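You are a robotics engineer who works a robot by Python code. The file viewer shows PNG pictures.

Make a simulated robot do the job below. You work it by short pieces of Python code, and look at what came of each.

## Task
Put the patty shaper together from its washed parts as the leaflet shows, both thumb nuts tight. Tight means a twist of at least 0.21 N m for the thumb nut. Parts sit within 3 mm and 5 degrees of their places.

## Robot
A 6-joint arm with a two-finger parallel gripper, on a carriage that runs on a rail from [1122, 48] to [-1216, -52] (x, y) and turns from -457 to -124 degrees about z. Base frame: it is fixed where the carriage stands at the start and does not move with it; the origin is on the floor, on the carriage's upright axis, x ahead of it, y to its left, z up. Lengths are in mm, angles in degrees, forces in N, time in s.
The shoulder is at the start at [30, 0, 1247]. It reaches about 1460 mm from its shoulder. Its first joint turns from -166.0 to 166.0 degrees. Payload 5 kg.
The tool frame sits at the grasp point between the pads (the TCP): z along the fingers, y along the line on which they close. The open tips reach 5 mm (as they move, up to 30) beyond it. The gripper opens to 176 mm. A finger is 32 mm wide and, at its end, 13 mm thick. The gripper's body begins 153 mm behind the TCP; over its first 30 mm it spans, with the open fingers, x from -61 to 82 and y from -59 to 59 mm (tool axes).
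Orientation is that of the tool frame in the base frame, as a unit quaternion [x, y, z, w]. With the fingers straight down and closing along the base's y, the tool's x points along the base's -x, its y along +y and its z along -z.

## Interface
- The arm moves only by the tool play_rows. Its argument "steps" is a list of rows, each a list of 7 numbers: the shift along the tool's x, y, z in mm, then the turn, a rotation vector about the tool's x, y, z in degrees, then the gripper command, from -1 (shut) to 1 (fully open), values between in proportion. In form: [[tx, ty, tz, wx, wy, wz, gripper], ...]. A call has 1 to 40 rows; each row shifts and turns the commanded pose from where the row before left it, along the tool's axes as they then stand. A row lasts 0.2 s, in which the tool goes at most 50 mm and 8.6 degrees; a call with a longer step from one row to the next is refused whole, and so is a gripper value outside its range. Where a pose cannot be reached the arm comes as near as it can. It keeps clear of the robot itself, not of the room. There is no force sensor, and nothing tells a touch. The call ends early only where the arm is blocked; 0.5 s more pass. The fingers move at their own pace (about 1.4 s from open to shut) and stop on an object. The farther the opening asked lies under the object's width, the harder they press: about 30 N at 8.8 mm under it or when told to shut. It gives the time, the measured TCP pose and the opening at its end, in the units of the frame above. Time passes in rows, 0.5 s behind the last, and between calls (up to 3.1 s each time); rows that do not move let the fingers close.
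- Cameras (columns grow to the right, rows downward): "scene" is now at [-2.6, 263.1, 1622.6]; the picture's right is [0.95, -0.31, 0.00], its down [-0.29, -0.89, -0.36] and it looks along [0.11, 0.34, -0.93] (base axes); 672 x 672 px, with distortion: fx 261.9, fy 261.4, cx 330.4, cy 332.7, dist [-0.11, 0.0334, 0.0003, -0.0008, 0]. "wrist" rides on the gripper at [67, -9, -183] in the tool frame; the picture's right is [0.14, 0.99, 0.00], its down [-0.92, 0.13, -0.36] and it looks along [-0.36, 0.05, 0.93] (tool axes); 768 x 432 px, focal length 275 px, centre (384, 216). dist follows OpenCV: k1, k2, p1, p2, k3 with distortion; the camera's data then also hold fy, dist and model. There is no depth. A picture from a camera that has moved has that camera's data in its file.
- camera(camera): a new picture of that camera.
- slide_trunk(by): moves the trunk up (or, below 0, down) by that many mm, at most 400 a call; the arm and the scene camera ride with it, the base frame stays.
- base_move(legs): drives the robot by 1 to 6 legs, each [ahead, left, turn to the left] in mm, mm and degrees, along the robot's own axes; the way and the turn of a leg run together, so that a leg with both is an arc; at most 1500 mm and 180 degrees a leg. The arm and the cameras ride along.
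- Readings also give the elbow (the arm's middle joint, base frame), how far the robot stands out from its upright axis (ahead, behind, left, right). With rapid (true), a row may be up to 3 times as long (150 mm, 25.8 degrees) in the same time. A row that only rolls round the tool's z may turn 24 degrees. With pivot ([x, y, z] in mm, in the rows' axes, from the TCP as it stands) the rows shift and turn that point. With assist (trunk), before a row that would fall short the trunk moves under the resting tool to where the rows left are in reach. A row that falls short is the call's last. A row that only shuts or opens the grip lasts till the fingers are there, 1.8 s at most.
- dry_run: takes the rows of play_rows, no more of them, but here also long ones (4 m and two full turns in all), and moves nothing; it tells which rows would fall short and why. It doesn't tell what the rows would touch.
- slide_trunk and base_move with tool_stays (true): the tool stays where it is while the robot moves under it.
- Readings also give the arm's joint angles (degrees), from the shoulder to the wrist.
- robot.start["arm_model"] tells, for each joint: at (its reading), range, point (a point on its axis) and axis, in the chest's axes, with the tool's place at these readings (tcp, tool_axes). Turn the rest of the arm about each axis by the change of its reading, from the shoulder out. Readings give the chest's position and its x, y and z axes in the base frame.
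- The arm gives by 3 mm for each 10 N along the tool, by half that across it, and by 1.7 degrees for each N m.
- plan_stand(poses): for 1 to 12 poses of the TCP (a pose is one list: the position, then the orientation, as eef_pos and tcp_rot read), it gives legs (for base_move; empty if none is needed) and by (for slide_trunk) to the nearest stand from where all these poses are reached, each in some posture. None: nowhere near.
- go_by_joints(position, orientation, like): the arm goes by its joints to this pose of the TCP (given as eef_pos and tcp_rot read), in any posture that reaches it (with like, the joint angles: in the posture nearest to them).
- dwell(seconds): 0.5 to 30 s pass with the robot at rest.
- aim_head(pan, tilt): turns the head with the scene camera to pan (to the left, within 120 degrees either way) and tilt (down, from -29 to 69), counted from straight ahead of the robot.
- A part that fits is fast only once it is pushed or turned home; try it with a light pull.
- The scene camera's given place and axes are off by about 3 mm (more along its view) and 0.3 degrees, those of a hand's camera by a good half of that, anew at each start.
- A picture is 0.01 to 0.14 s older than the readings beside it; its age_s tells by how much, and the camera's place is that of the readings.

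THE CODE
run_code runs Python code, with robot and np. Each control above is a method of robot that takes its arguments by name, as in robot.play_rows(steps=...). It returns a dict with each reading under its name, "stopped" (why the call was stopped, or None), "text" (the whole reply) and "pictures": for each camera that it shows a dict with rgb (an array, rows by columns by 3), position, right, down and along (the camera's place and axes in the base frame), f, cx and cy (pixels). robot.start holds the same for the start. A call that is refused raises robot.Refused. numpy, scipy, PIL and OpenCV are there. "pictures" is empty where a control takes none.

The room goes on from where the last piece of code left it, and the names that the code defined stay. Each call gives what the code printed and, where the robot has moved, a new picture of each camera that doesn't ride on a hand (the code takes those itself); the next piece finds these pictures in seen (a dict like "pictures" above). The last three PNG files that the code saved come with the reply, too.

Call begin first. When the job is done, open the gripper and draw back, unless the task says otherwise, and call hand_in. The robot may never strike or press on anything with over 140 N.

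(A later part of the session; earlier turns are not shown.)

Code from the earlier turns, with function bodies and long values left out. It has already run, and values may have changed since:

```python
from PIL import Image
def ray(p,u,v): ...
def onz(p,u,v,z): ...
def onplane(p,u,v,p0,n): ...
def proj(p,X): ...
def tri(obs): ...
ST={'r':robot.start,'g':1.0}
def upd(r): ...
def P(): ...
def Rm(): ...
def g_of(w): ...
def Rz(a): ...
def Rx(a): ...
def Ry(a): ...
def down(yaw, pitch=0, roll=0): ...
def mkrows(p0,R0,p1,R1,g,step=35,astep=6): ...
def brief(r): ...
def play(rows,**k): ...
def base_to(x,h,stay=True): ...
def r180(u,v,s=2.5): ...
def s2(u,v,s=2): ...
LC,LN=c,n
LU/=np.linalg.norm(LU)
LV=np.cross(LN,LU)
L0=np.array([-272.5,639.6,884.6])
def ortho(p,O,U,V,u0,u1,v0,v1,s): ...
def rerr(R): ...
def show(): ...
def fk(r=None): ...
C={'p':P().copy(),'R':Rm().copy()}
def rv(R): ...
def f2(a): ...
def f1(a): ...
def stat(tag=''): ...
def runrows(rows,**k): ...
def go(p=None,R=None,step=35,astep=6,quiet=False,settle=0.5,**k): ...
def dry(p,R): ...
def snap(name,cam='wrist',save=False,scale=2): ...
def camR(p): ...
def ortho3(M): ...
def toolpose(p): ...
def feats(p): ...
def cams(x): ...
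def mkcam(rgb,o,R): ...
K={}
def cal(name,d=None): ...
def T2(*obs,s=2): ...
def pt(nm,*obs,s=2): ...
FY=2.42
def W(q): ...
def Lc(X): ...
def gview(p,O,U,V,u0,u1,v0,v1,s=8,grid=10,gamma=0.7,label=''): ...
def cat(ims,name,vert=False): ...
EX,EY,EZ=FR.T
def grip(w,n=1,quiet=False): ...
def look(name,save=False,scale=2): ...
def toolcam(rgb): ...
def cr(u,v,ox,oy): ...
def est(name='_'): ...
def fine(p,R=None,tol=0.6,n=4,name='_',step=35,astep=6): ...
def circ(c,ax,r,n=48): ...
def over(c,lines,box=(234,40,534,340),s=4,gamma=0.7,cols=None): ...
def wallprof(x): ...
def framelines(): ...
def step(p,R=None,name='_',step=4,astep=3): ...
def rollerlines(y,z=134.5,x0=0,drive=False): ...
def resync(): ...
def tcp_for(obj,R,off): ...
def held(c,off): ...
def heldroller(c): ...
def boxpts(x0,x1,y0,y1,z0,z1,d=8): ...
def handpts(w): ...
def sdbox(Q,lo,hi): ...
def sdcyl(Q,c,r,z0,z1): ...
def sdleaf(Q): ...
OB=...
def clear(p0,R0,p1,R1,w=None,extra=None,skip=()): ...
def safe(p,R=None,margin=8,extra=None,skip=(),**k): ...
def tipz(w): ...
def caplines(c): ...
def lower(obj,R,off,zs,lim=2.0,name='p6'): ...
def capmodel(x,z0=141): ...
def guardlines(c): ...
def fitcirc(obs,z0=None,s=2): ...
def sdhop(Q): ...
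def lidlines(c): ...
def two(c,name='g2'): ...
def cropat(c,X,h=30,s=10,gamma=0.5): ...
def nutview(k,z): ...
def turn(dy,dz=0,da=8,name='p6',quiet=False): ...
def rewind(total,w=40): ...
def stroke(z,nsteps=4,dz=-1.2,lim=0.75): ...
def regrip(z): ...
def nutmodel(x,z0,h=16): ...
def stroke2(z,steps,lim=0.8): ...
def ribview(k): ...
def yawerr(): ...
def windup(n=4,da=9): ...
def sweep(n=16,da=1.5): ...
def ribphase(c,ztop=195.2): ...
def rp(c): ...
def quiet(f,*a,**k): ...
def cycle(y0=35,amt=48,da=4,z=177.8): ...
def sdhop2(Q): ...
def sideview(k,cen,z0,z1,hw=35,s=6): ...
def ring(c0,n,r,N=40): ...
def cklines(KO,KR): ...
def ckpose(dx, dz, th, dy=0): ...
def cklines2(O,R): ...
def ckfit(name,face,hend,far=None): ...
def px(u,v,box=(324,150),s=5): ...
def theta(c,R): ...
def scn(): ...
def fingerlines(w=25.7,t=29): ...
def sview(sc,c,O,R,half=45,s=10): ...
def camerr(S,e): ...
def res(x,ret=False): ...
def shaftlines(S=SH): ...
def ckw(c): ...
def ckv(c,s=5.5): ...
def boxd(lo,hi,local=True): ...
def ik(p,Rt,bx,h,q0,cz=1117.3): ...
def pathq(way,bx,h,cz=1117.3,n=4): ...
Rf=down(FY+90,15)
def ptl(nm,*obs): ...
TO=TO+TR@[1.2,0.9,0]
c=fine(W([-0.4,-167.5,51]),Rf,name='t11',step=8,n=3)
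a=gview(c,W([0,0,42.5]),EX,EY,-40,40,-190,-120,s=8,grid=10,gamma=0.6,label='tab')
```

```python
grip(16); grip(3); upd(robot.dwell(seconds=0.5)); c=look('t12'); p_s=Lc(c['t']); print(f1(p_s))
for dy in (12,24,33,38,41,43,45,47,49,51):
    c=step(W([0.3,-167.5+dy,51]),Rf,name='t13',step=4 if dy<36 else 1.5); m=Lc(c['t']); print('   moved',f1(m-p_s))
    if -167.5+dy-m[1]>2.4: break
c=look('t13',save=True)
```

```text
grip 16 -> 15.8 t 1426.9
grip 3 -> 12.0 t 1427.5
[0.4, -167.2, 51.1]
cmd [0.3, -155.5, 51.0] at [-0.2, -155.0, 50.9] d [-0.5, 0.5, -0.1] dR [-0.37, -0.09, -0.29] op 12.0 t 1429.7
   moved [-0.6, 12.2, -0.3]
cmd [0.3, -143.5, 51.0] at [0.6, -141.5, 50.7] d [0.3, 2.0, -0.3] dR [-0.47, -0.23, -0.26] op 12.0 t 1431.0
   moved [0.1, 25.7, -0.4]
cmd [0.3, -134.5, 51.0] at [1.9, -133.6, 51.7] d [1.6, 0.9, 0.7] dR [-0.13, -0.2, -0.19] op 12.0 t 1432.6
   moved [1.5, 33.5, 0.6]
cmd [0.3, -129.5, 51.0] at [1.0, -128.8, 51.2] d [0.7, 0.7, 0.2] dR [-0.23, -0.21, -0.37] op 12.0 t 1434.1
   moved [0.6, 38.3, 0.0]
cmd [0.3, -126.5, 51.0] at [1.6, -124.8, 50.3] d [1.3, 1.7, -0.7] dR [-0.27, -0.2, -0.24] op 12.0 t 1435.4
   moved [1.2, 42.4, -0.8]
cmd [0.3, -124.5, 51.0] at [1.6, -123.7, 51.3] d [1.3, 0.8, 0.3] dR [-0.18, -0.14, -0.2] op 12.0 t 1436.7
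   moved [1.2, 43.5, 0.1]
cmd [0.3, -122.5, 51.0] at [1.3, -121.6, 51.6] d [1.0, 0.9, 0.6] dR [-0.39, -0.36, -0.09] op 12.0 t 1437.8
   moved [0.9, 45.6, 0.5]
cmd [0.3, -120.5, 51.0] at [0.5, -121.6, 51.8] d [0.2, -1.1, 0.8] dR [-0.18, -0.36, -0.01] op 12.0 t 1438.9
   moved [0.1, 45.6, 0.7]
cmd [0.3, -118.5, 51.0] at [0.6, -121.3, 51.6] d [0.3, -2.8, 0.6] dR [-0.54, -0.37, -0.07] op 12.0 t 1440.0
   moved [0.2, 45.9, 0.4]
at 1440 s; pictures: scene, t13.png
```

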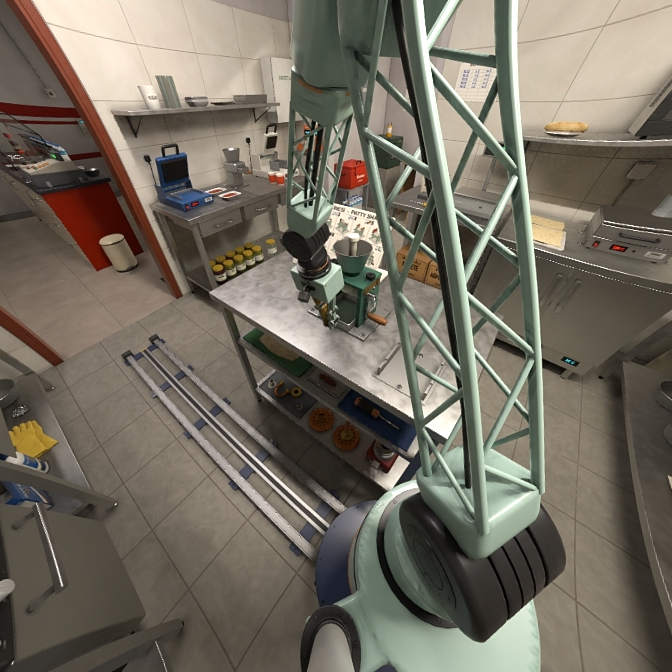

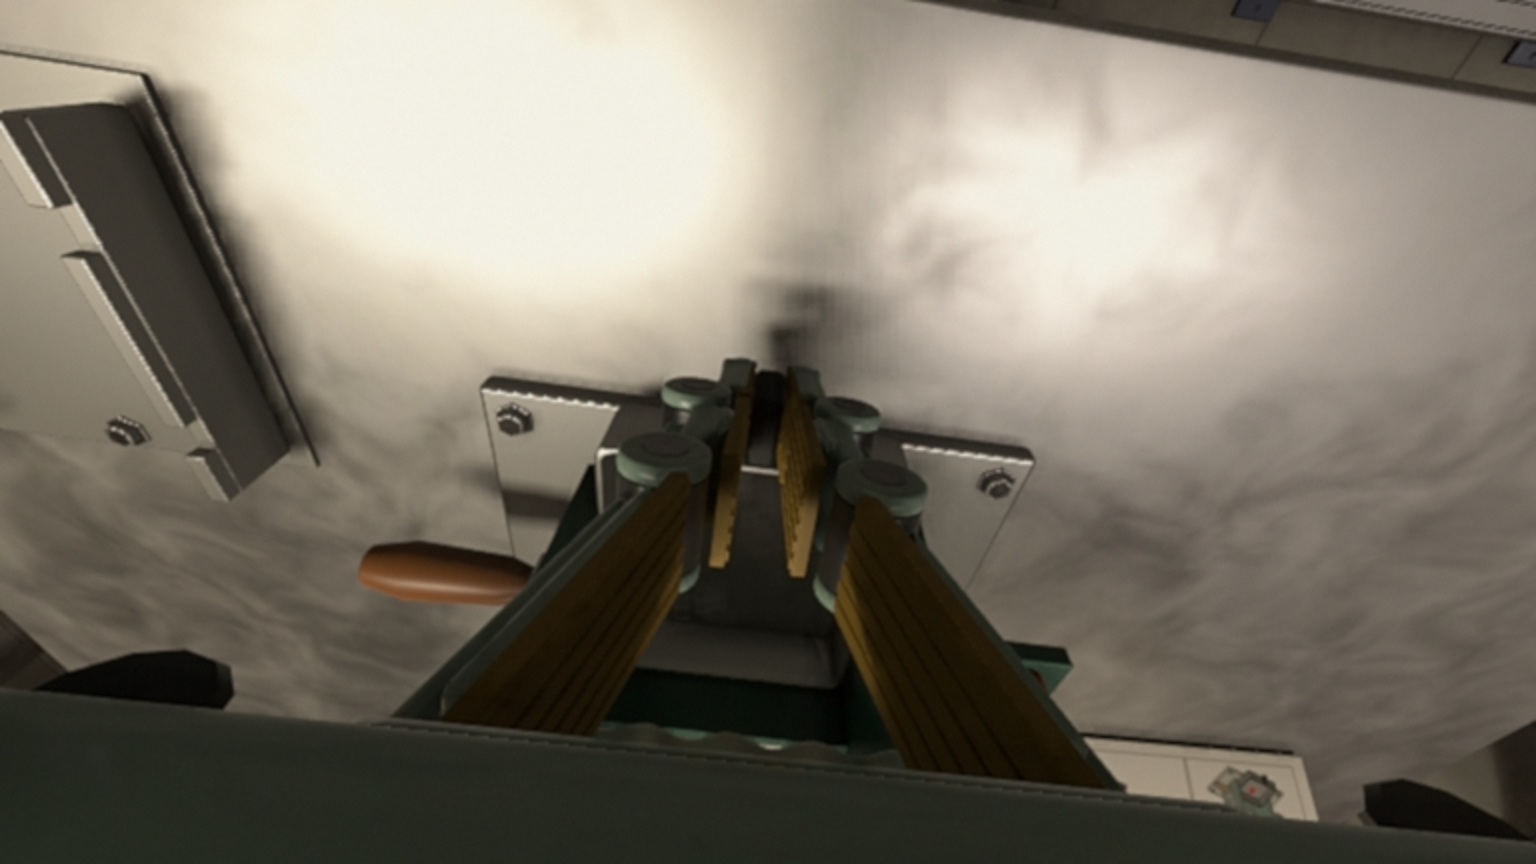

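```python
c=step(C['p']-EY*2.2,Rf,step=1.5)
grip(22); grip(50); upd(robot.dwell(seconds=0.5))
go(W([0,-140,75]),Rf,step=8,quiet=True)
OB['tray']=boxd([-64,-125,12],[64,55,43])
grip(165)
safe(W([0,-150,130]),down(FY+90,5))
c=look('v1',save=True); print(f1(Lc(c['position'])))
safe(W([0,-165,150]),down(FY+90,28))
c=look('v2',save=True); print(f1(Lc(c['position'])))
cat([gview(K['v1'],W([0,0,42.8]),EX,EY,-90,90,-135,-10,s=5,grid=10,gamma=0.6,label='v1 z=42.8'),gview(K['v2'],W([0,0,42.8]),EX,EY,-90,90,-135,70,s=5,grid=10,gamma=0.5,label='v2 z=42.8')],'g')
```

```text
cmd [0.3, -120.7, 51.0] at [0.8, -121.3, 51.5] d [0.5, -0.6, 0.5] dR [-0.63, -0.39, -0.09] op 12.0 t 1441.1
grip 22 -> 22.3 t 1446.3
grip 50 -> 51.5 t 1447.1
grip 165 -> 164.2 t 1450.7
-> [167.2, 367.5, 1010.0] {'tray': 32, 'hopper': 45, 'guard': 54} [-1.5, 23.5, 0.0, 120.4, -8.1, 34.2, 65.8]
[7.9, -232.3, 306.0]
-> [167.9, 352.5, 1030.0] {'hopper': 45, 'guard': 60, 'ledge': 61} [-14.0, 21.2, 0.0, 128.2, -53.4, 33.7, 117.9]
[8.0, -307.0, 280.5]
at 1454 s; pictures: scene, v1.png, v2.png, g.png
```

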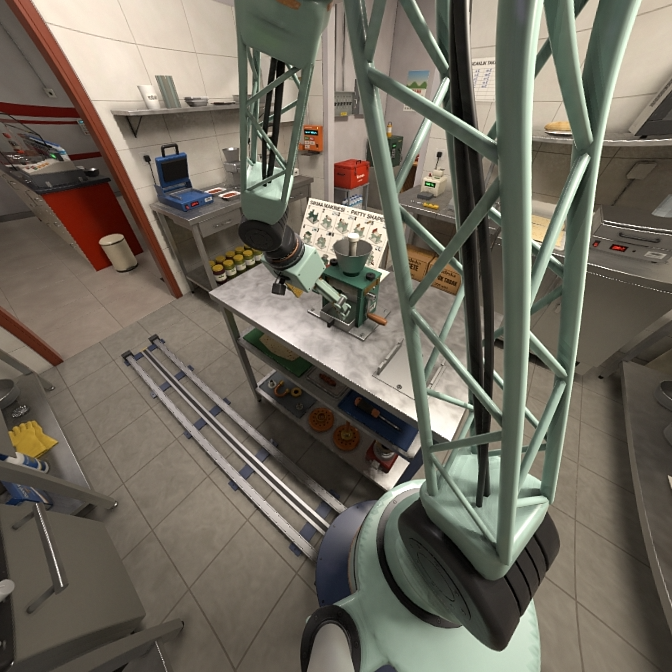

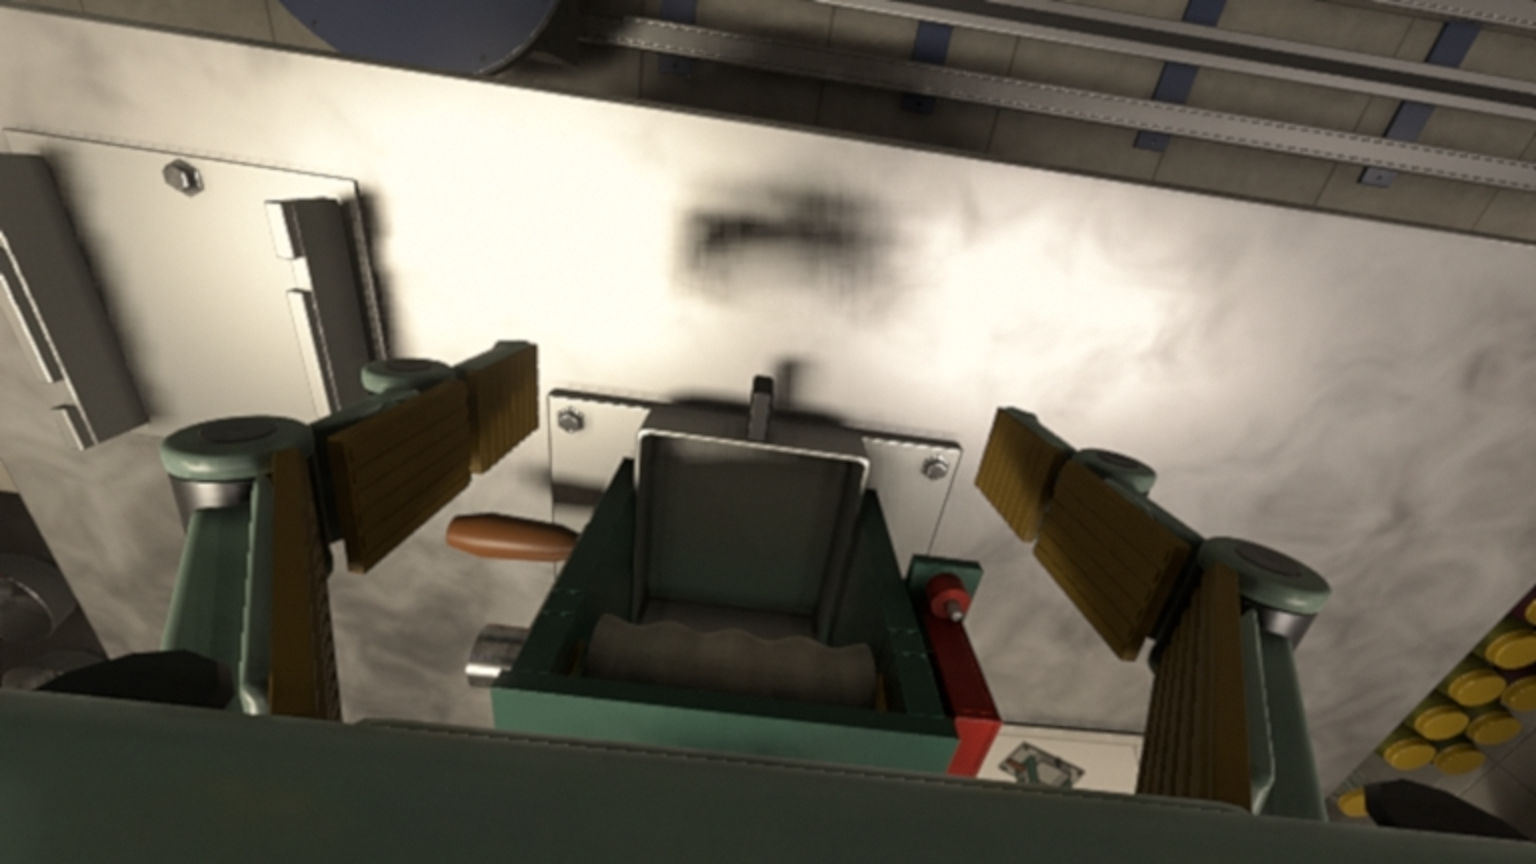

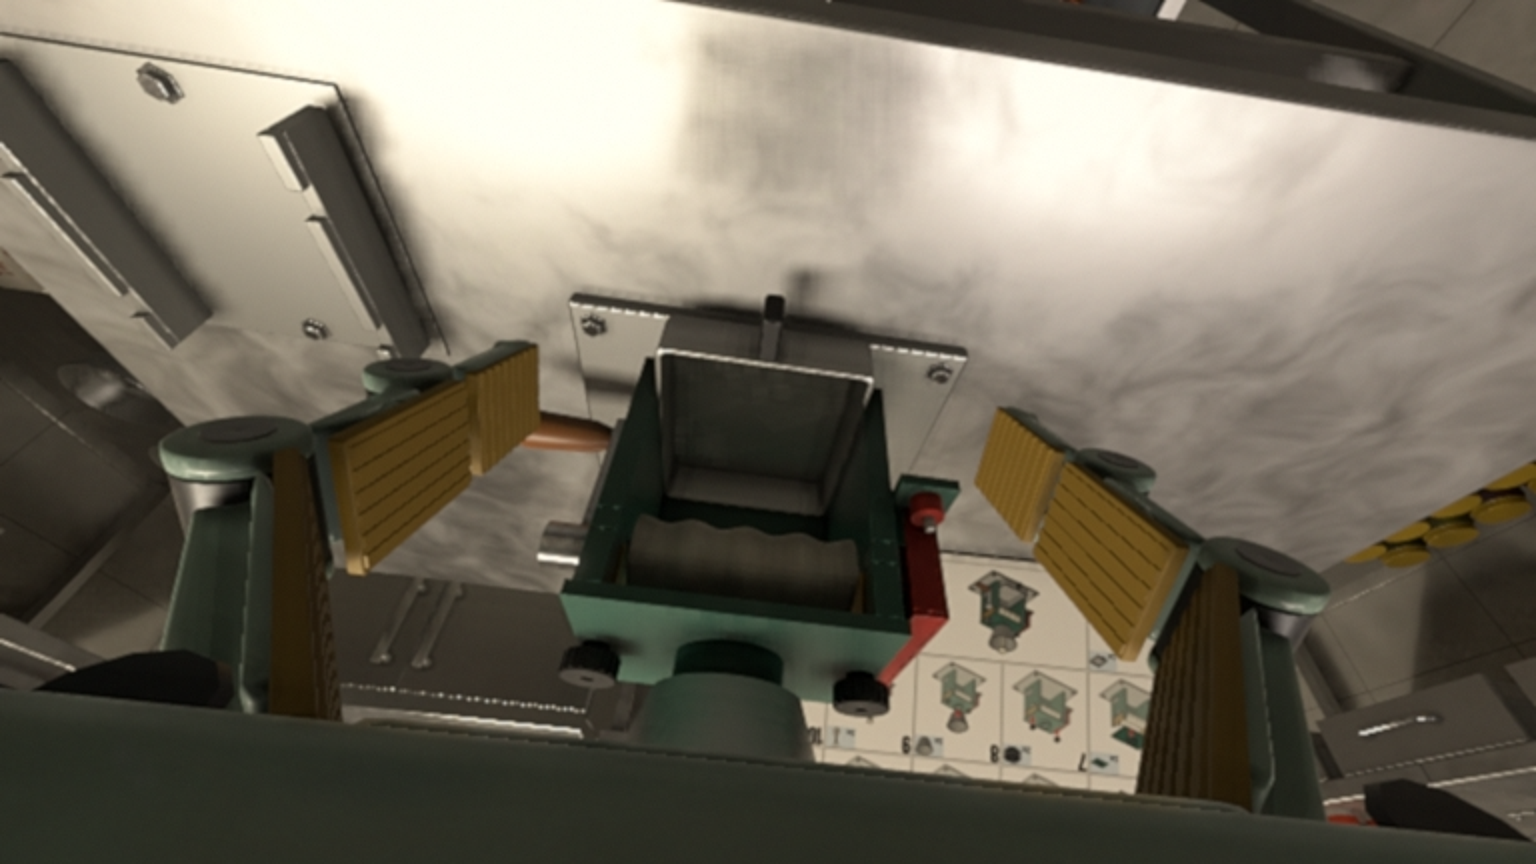

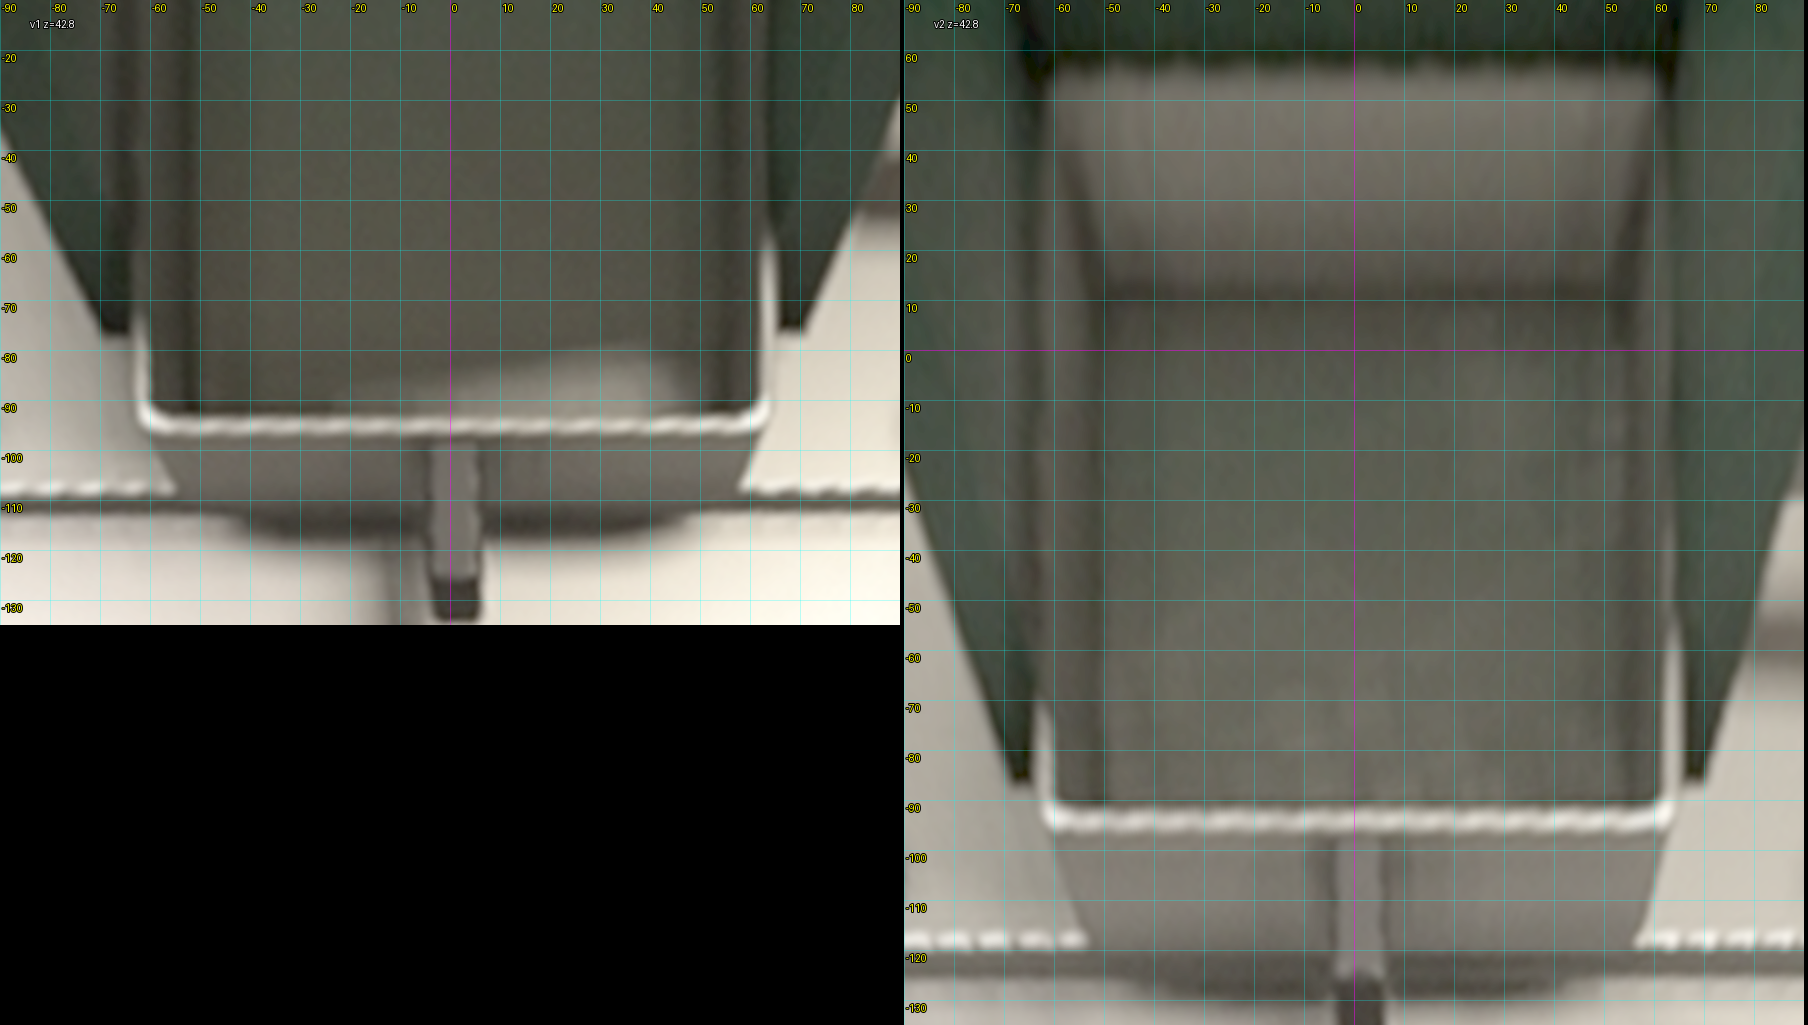

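```python
safe(W([60,-180,230]),down(FY+90,15))
safe([400,420,1150],down(FY+90,15))
print(f1(LC),f2(LN),f2(LU),f2(LV),L0)
for k in ('l0','l1'): print(k,f1(K[k]['position']),f2(K[k]['along']))
for k in ('l0','l1'):
    gview(K[k],LC,LU,LV,-260,260,-220,220,s=3,grid=1000,gamma=0.9).save('L_%s.png'%k)
```

```text
-> [228.5, 340.0, 1110.0] {'guard': 74, 'ledge': 79, 'wallR': 87} [-6.3, 10.8, 0.0, 126.1, -21.9, 39.0, 80.8]
!! None ["out of reach, approached as far as the arm can: row 4 (row 4: the arm would meet the robot's body; short by 29.0 mm and 0.0 degrees)"]
resynced
-> [400.0, 420.0, 1150.0] {'hopper': 74, 'lid': 92, 'wallR': 98} [2.9, 5.2, 0.0, 130.9, -20.7, 37.4, 70.8]
Traceback (most recent call last):
  File "code148", line 2, in <module>
    safe([400,420,1150],down(FY+90,15))
    ~~~~^^^^^^^^^^^^^^^^^^^^^^^^^^^^^^^
  File "code43", line 39, in safe
    if ST['bad']: raise RuntimeError('short')
                  ^^^^^^^^^^^^^^^^^^^^^^^^^^^
RuntimeError: short
at 1457 s; pictures: scene
```

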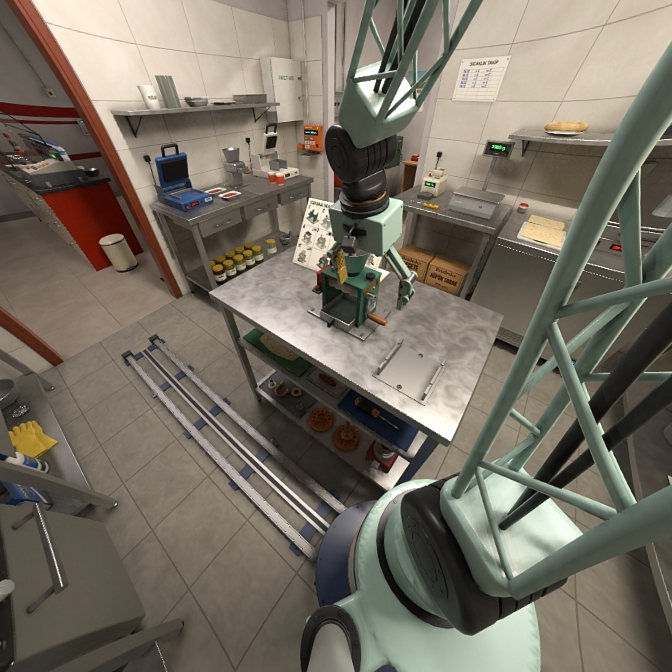

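```python
print(f1(C['p']),ST['r']['joint angles'])
for p,Rr in [([420,450,1100],down(FY+90,5)),([400,420,1100],down(FY+90,15)),([450,520,1150],down(FY+90,0)),([400,400,1150],down(FY+90,0))]:
    print(p,clear(C['p'],C['R'],np.array(p,float),Rr)); dry(p,Rr)
print(f1(LC),f2(LN),f2(LU),f2(LV),L0)
for k in ('l0','l1'): print(k,f1(K[k]['position']),f2(K[k]['along']))
for k in ('l0','l1'):
    gview(K[k],LC,LU,LV,-260,260,-220,220,s=3,grid=1000,gamma=0.9).save('L_%s.png'%k)
```

```text
[317.2, 382.0, 1130.8] [2.9, 5.2, 0.0, 130.9, -20.7, 37.4, 70.8]
[420, 450, 1100] {'lid': 66, 'hopper': 68, 'wallR': 73}
every row is in reach
[400, 420, 1100] {'lid': 70, 'hopper': 72, 'wallR': 76}
every row is in reach
[450, 520, 1150] {'hopper': 58, 'lid': 78, 'nutR': 85}
every row is in reach
[400, 400, 1150] {'hopper': 73, 'lid': 93, 'wallR': 99}
every row is in reach
[23.9, 731.4, 1004.7] [0.06, -0.86, 0.5] [1.0, 0.07, -0.0] [-0.04, 0.5, 0.86] [-272.5  639.6  884.6]
l0 [33.3, 555.9, 1171.0] [-0.12, 0.85, -0.51]
l1 [-128.8, 544.2, 1170.6] [-0.09, 0.85, -0.52]
at 1457 s; pictures: scene, L_l0.png, L_l1.png
```

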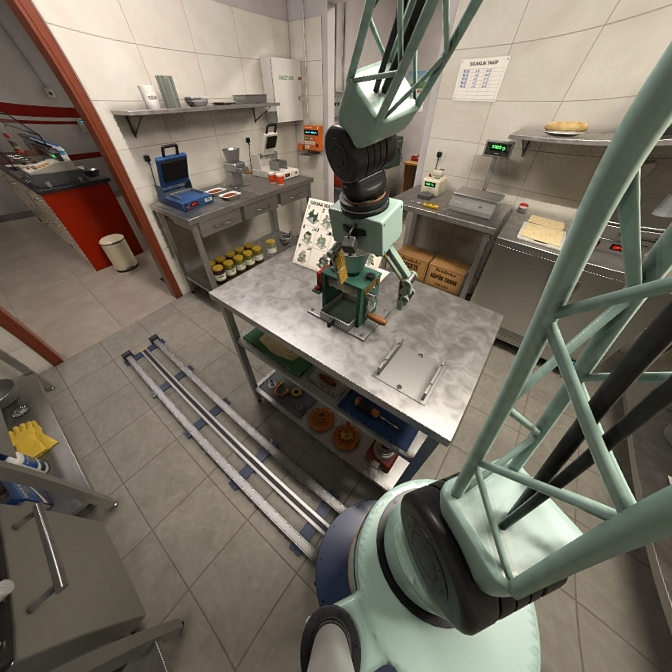

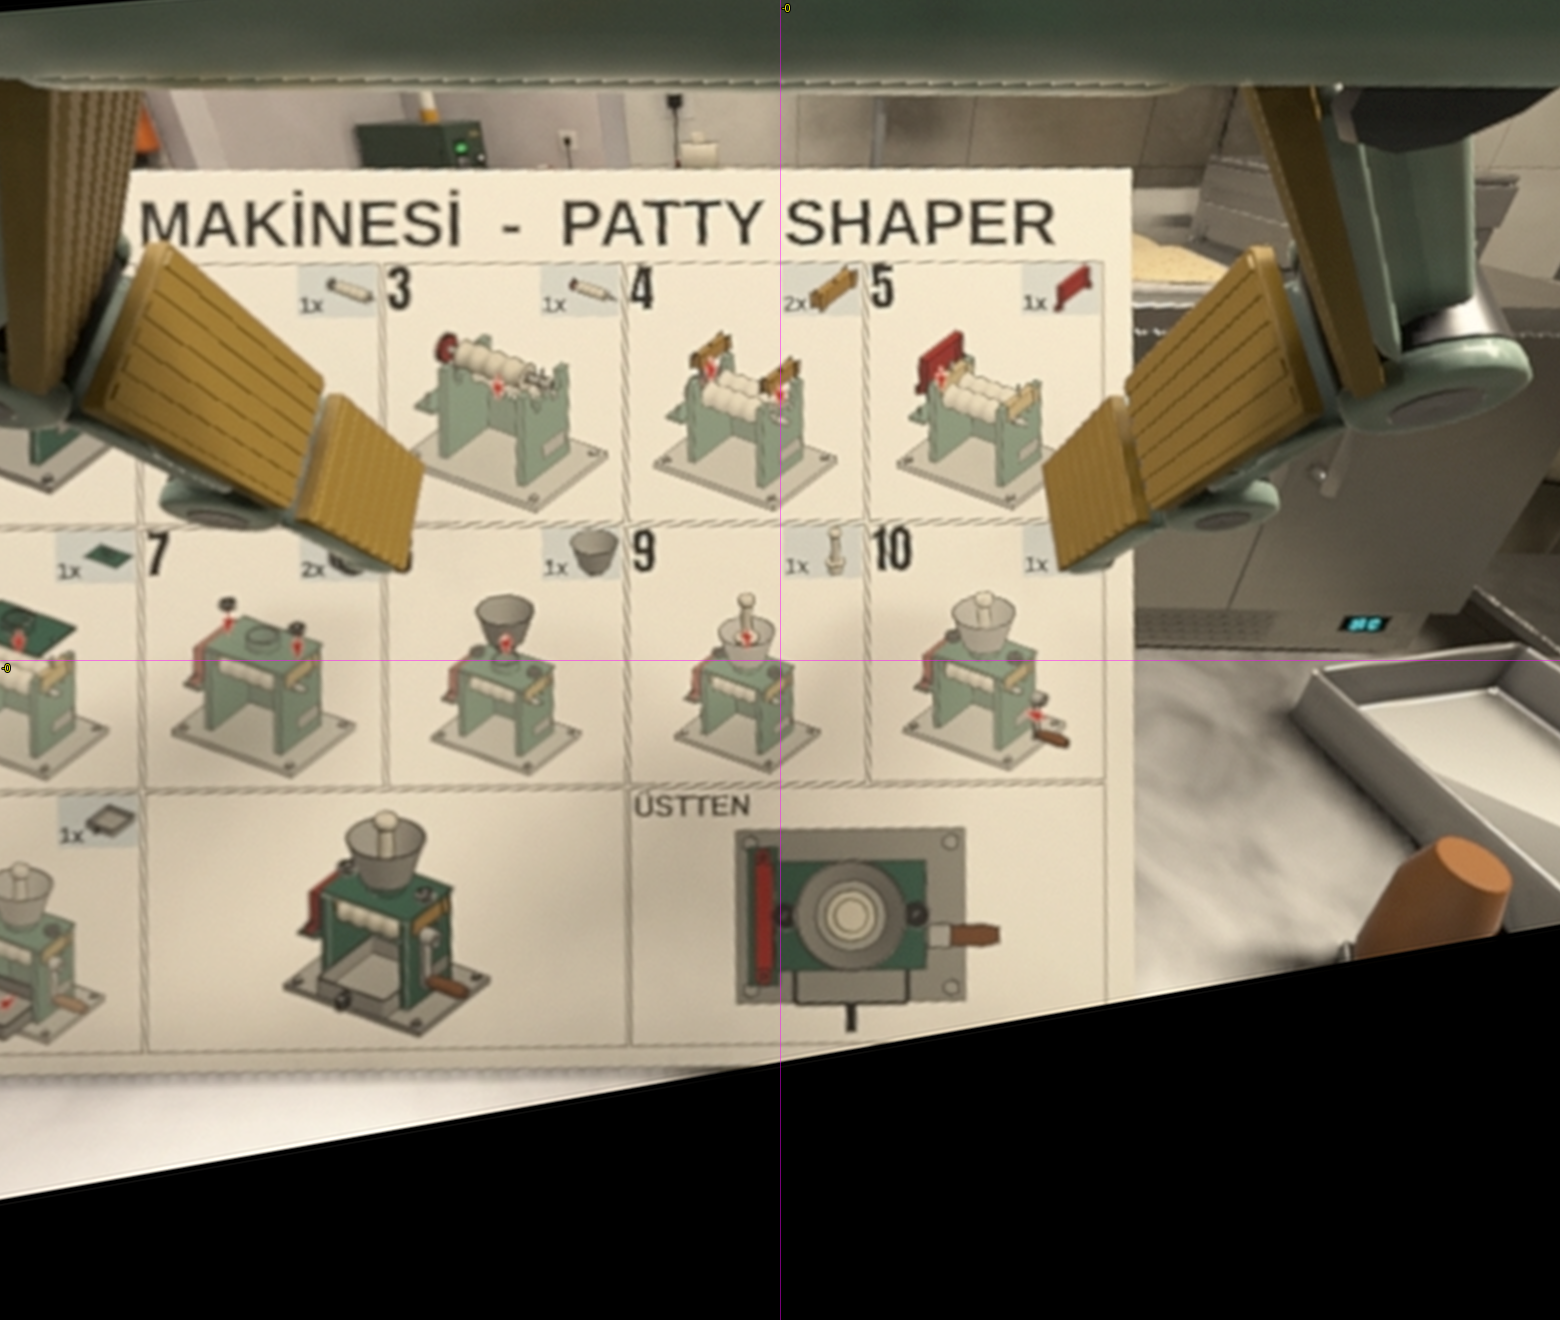

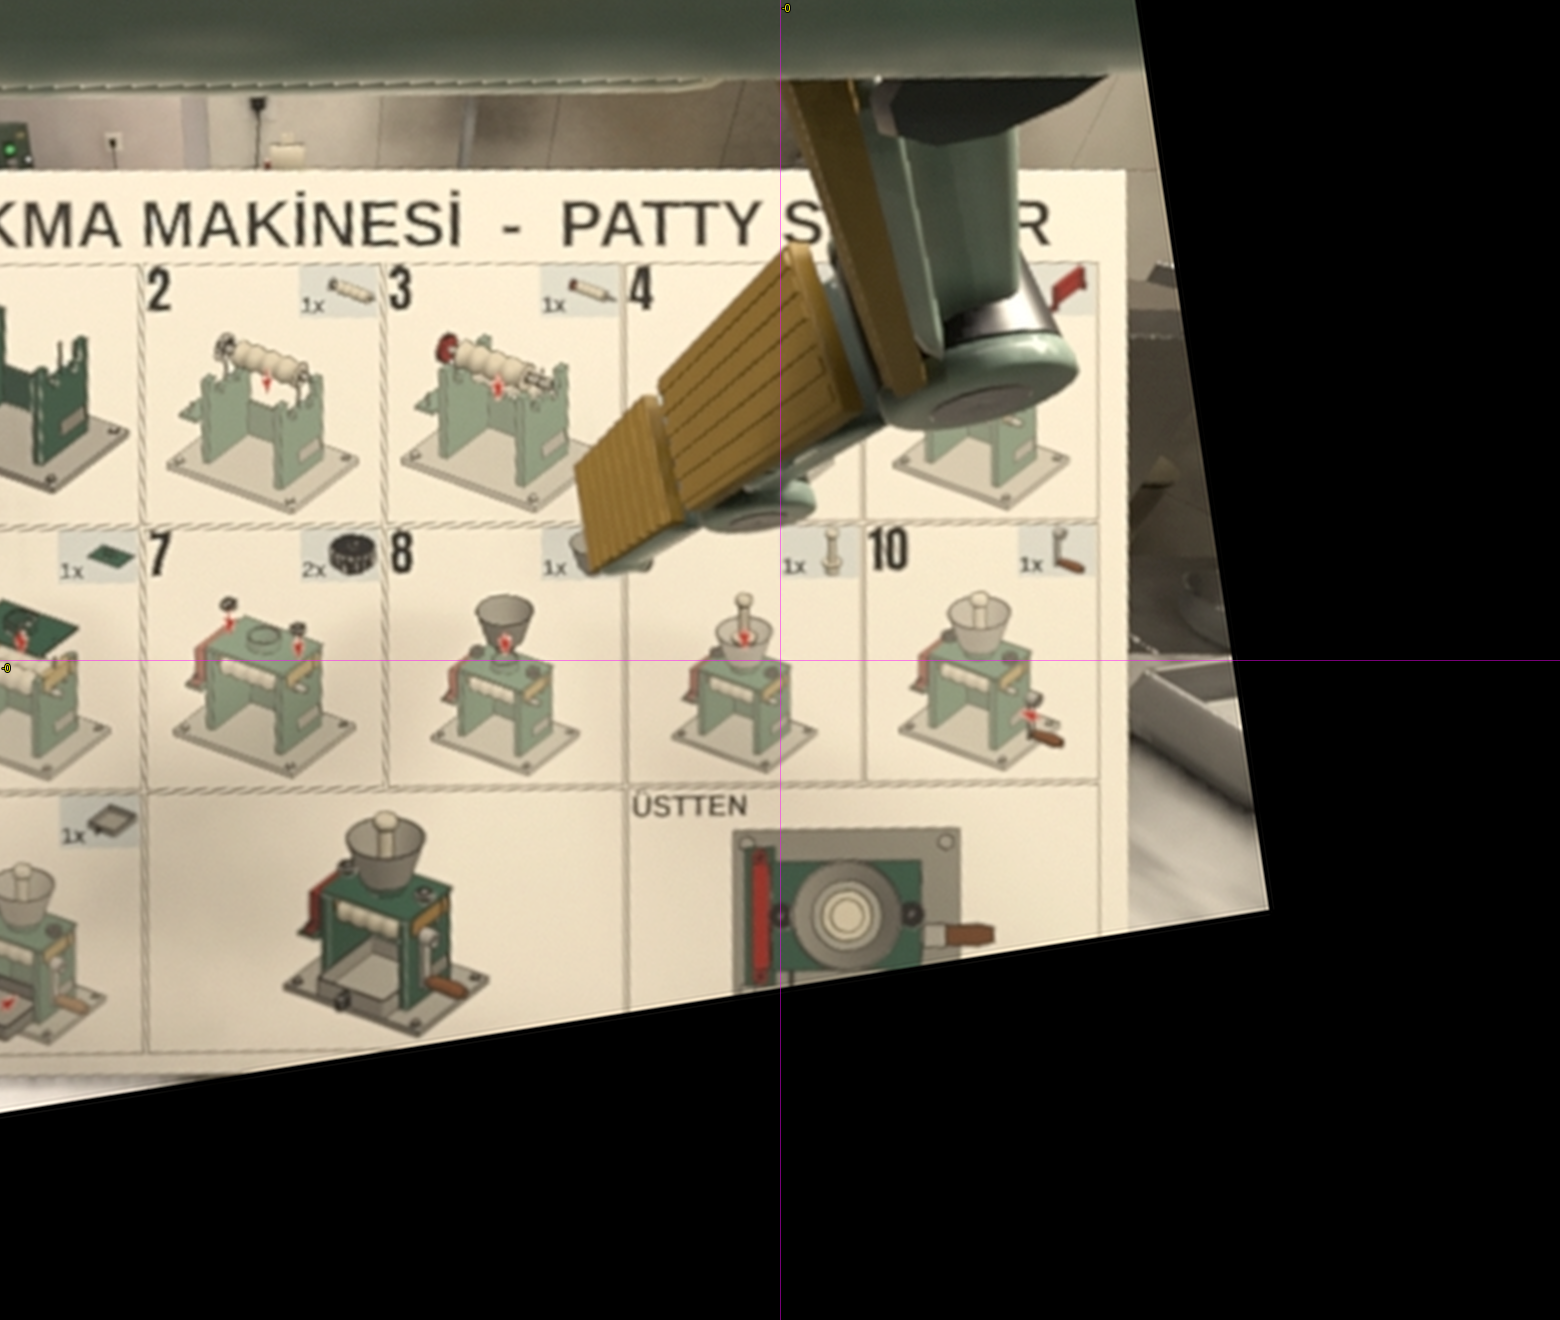

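```python
safe([450,440,1150],down(FY+90,0))
Rv=down(FY+40,-25)
d=dry([480,520,1200],down(FY,-35))
if 'every row' in d['text']:
    safe([480,520,1200],down(FY,-35))
    c=look('z1',save=True)
grip(176)
upd(robot.aim_head(pan=-28,tilt=32))
S=scn(); q=proj(S,W([0,0,140]))[0]
Image.fromarray(S['rgb']).crop((int(q[0]-80),int(q[1]-85),int(q[0]+80),int(q[1]+75))).resize((960,960),Image.BICUBIC).save('fin.png')
print(f1(C['p']),clear(C['p'],C['R'],C['p'],C['R']))
```

```text
-> [450.0, 440.0, 1150.0] {'hopper': 72, 'lid': 89, 'wallR': 95} [27.1, 3.7, 0.0, 128.2, 0.2, 47.8, 30.3]
every row is in reach
-> [480.0, 520.0, 1200.0] {'hopper': 129, 'rollers': 137, 'lid': 138} [55.9, 5.6, 0.0, 127.3, 44.5, 55.1, 62.4]
grip 176 -> 176.2 t 1464.0
[480.0, 520.0, 1200.0] {'hopper': 257, 'rollers': 261, 'rack': 262}
at 1465 s; pictures: scene, z1.png, fin.png
```

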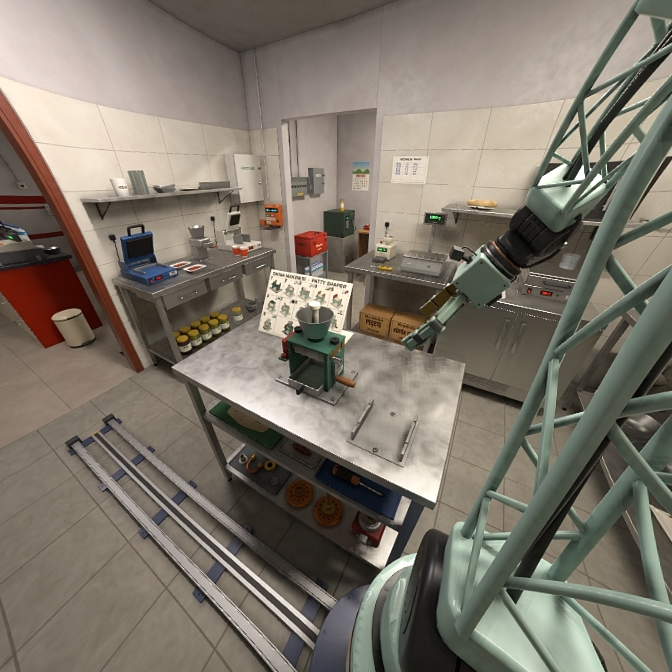

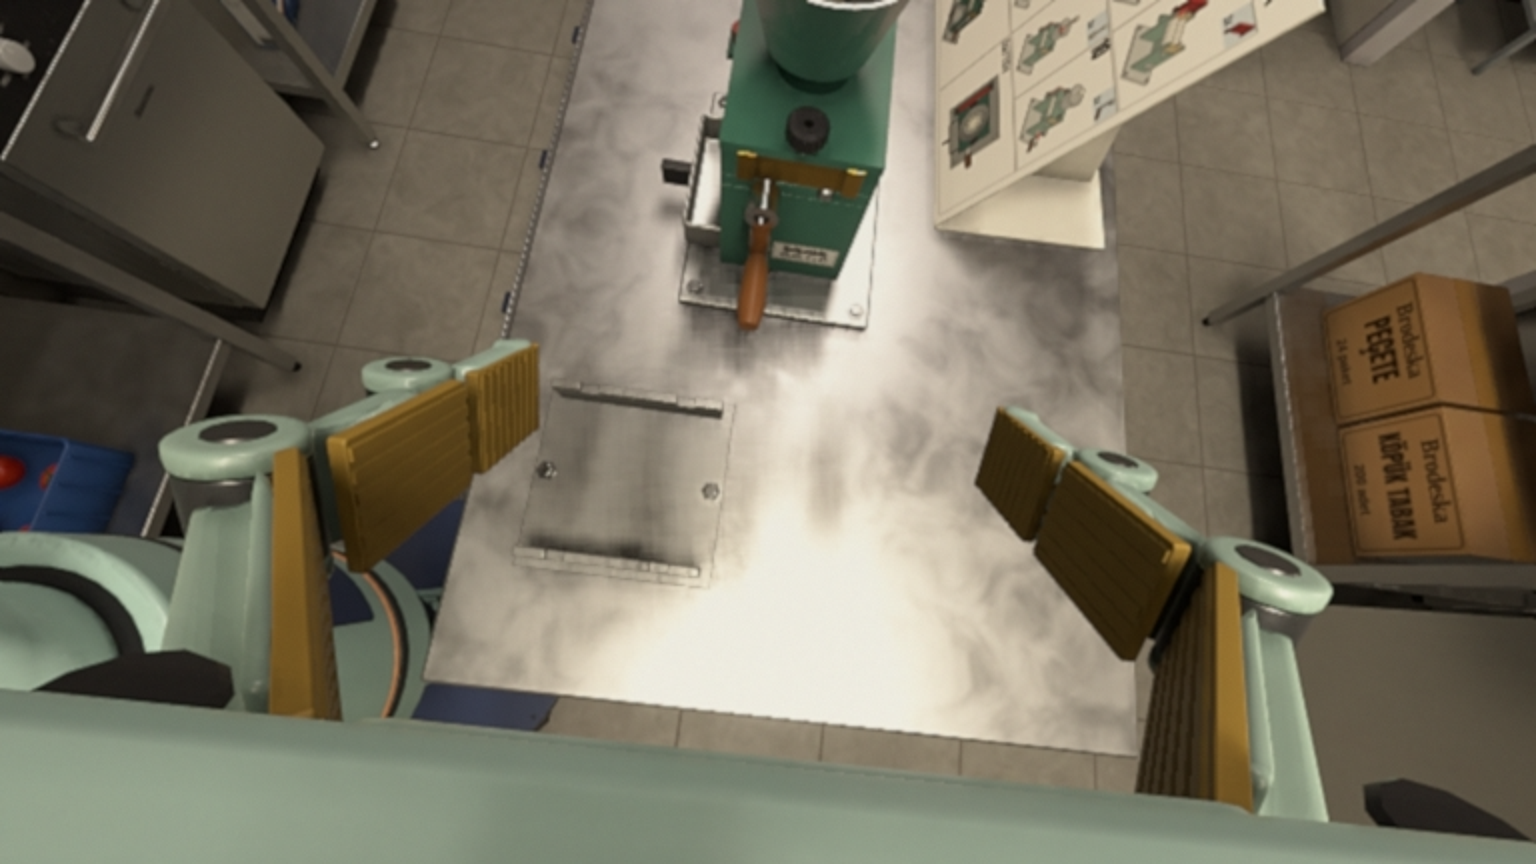

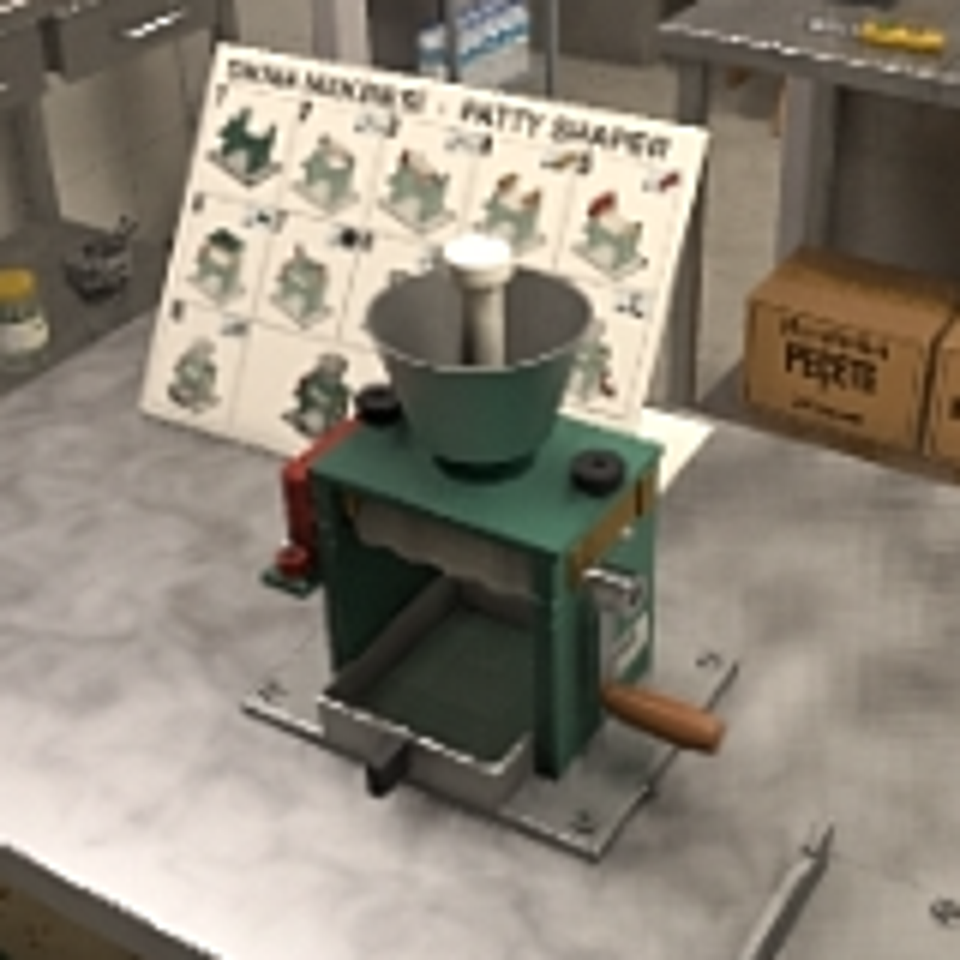

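Request:
hand_in()

```text
Handed in.
```

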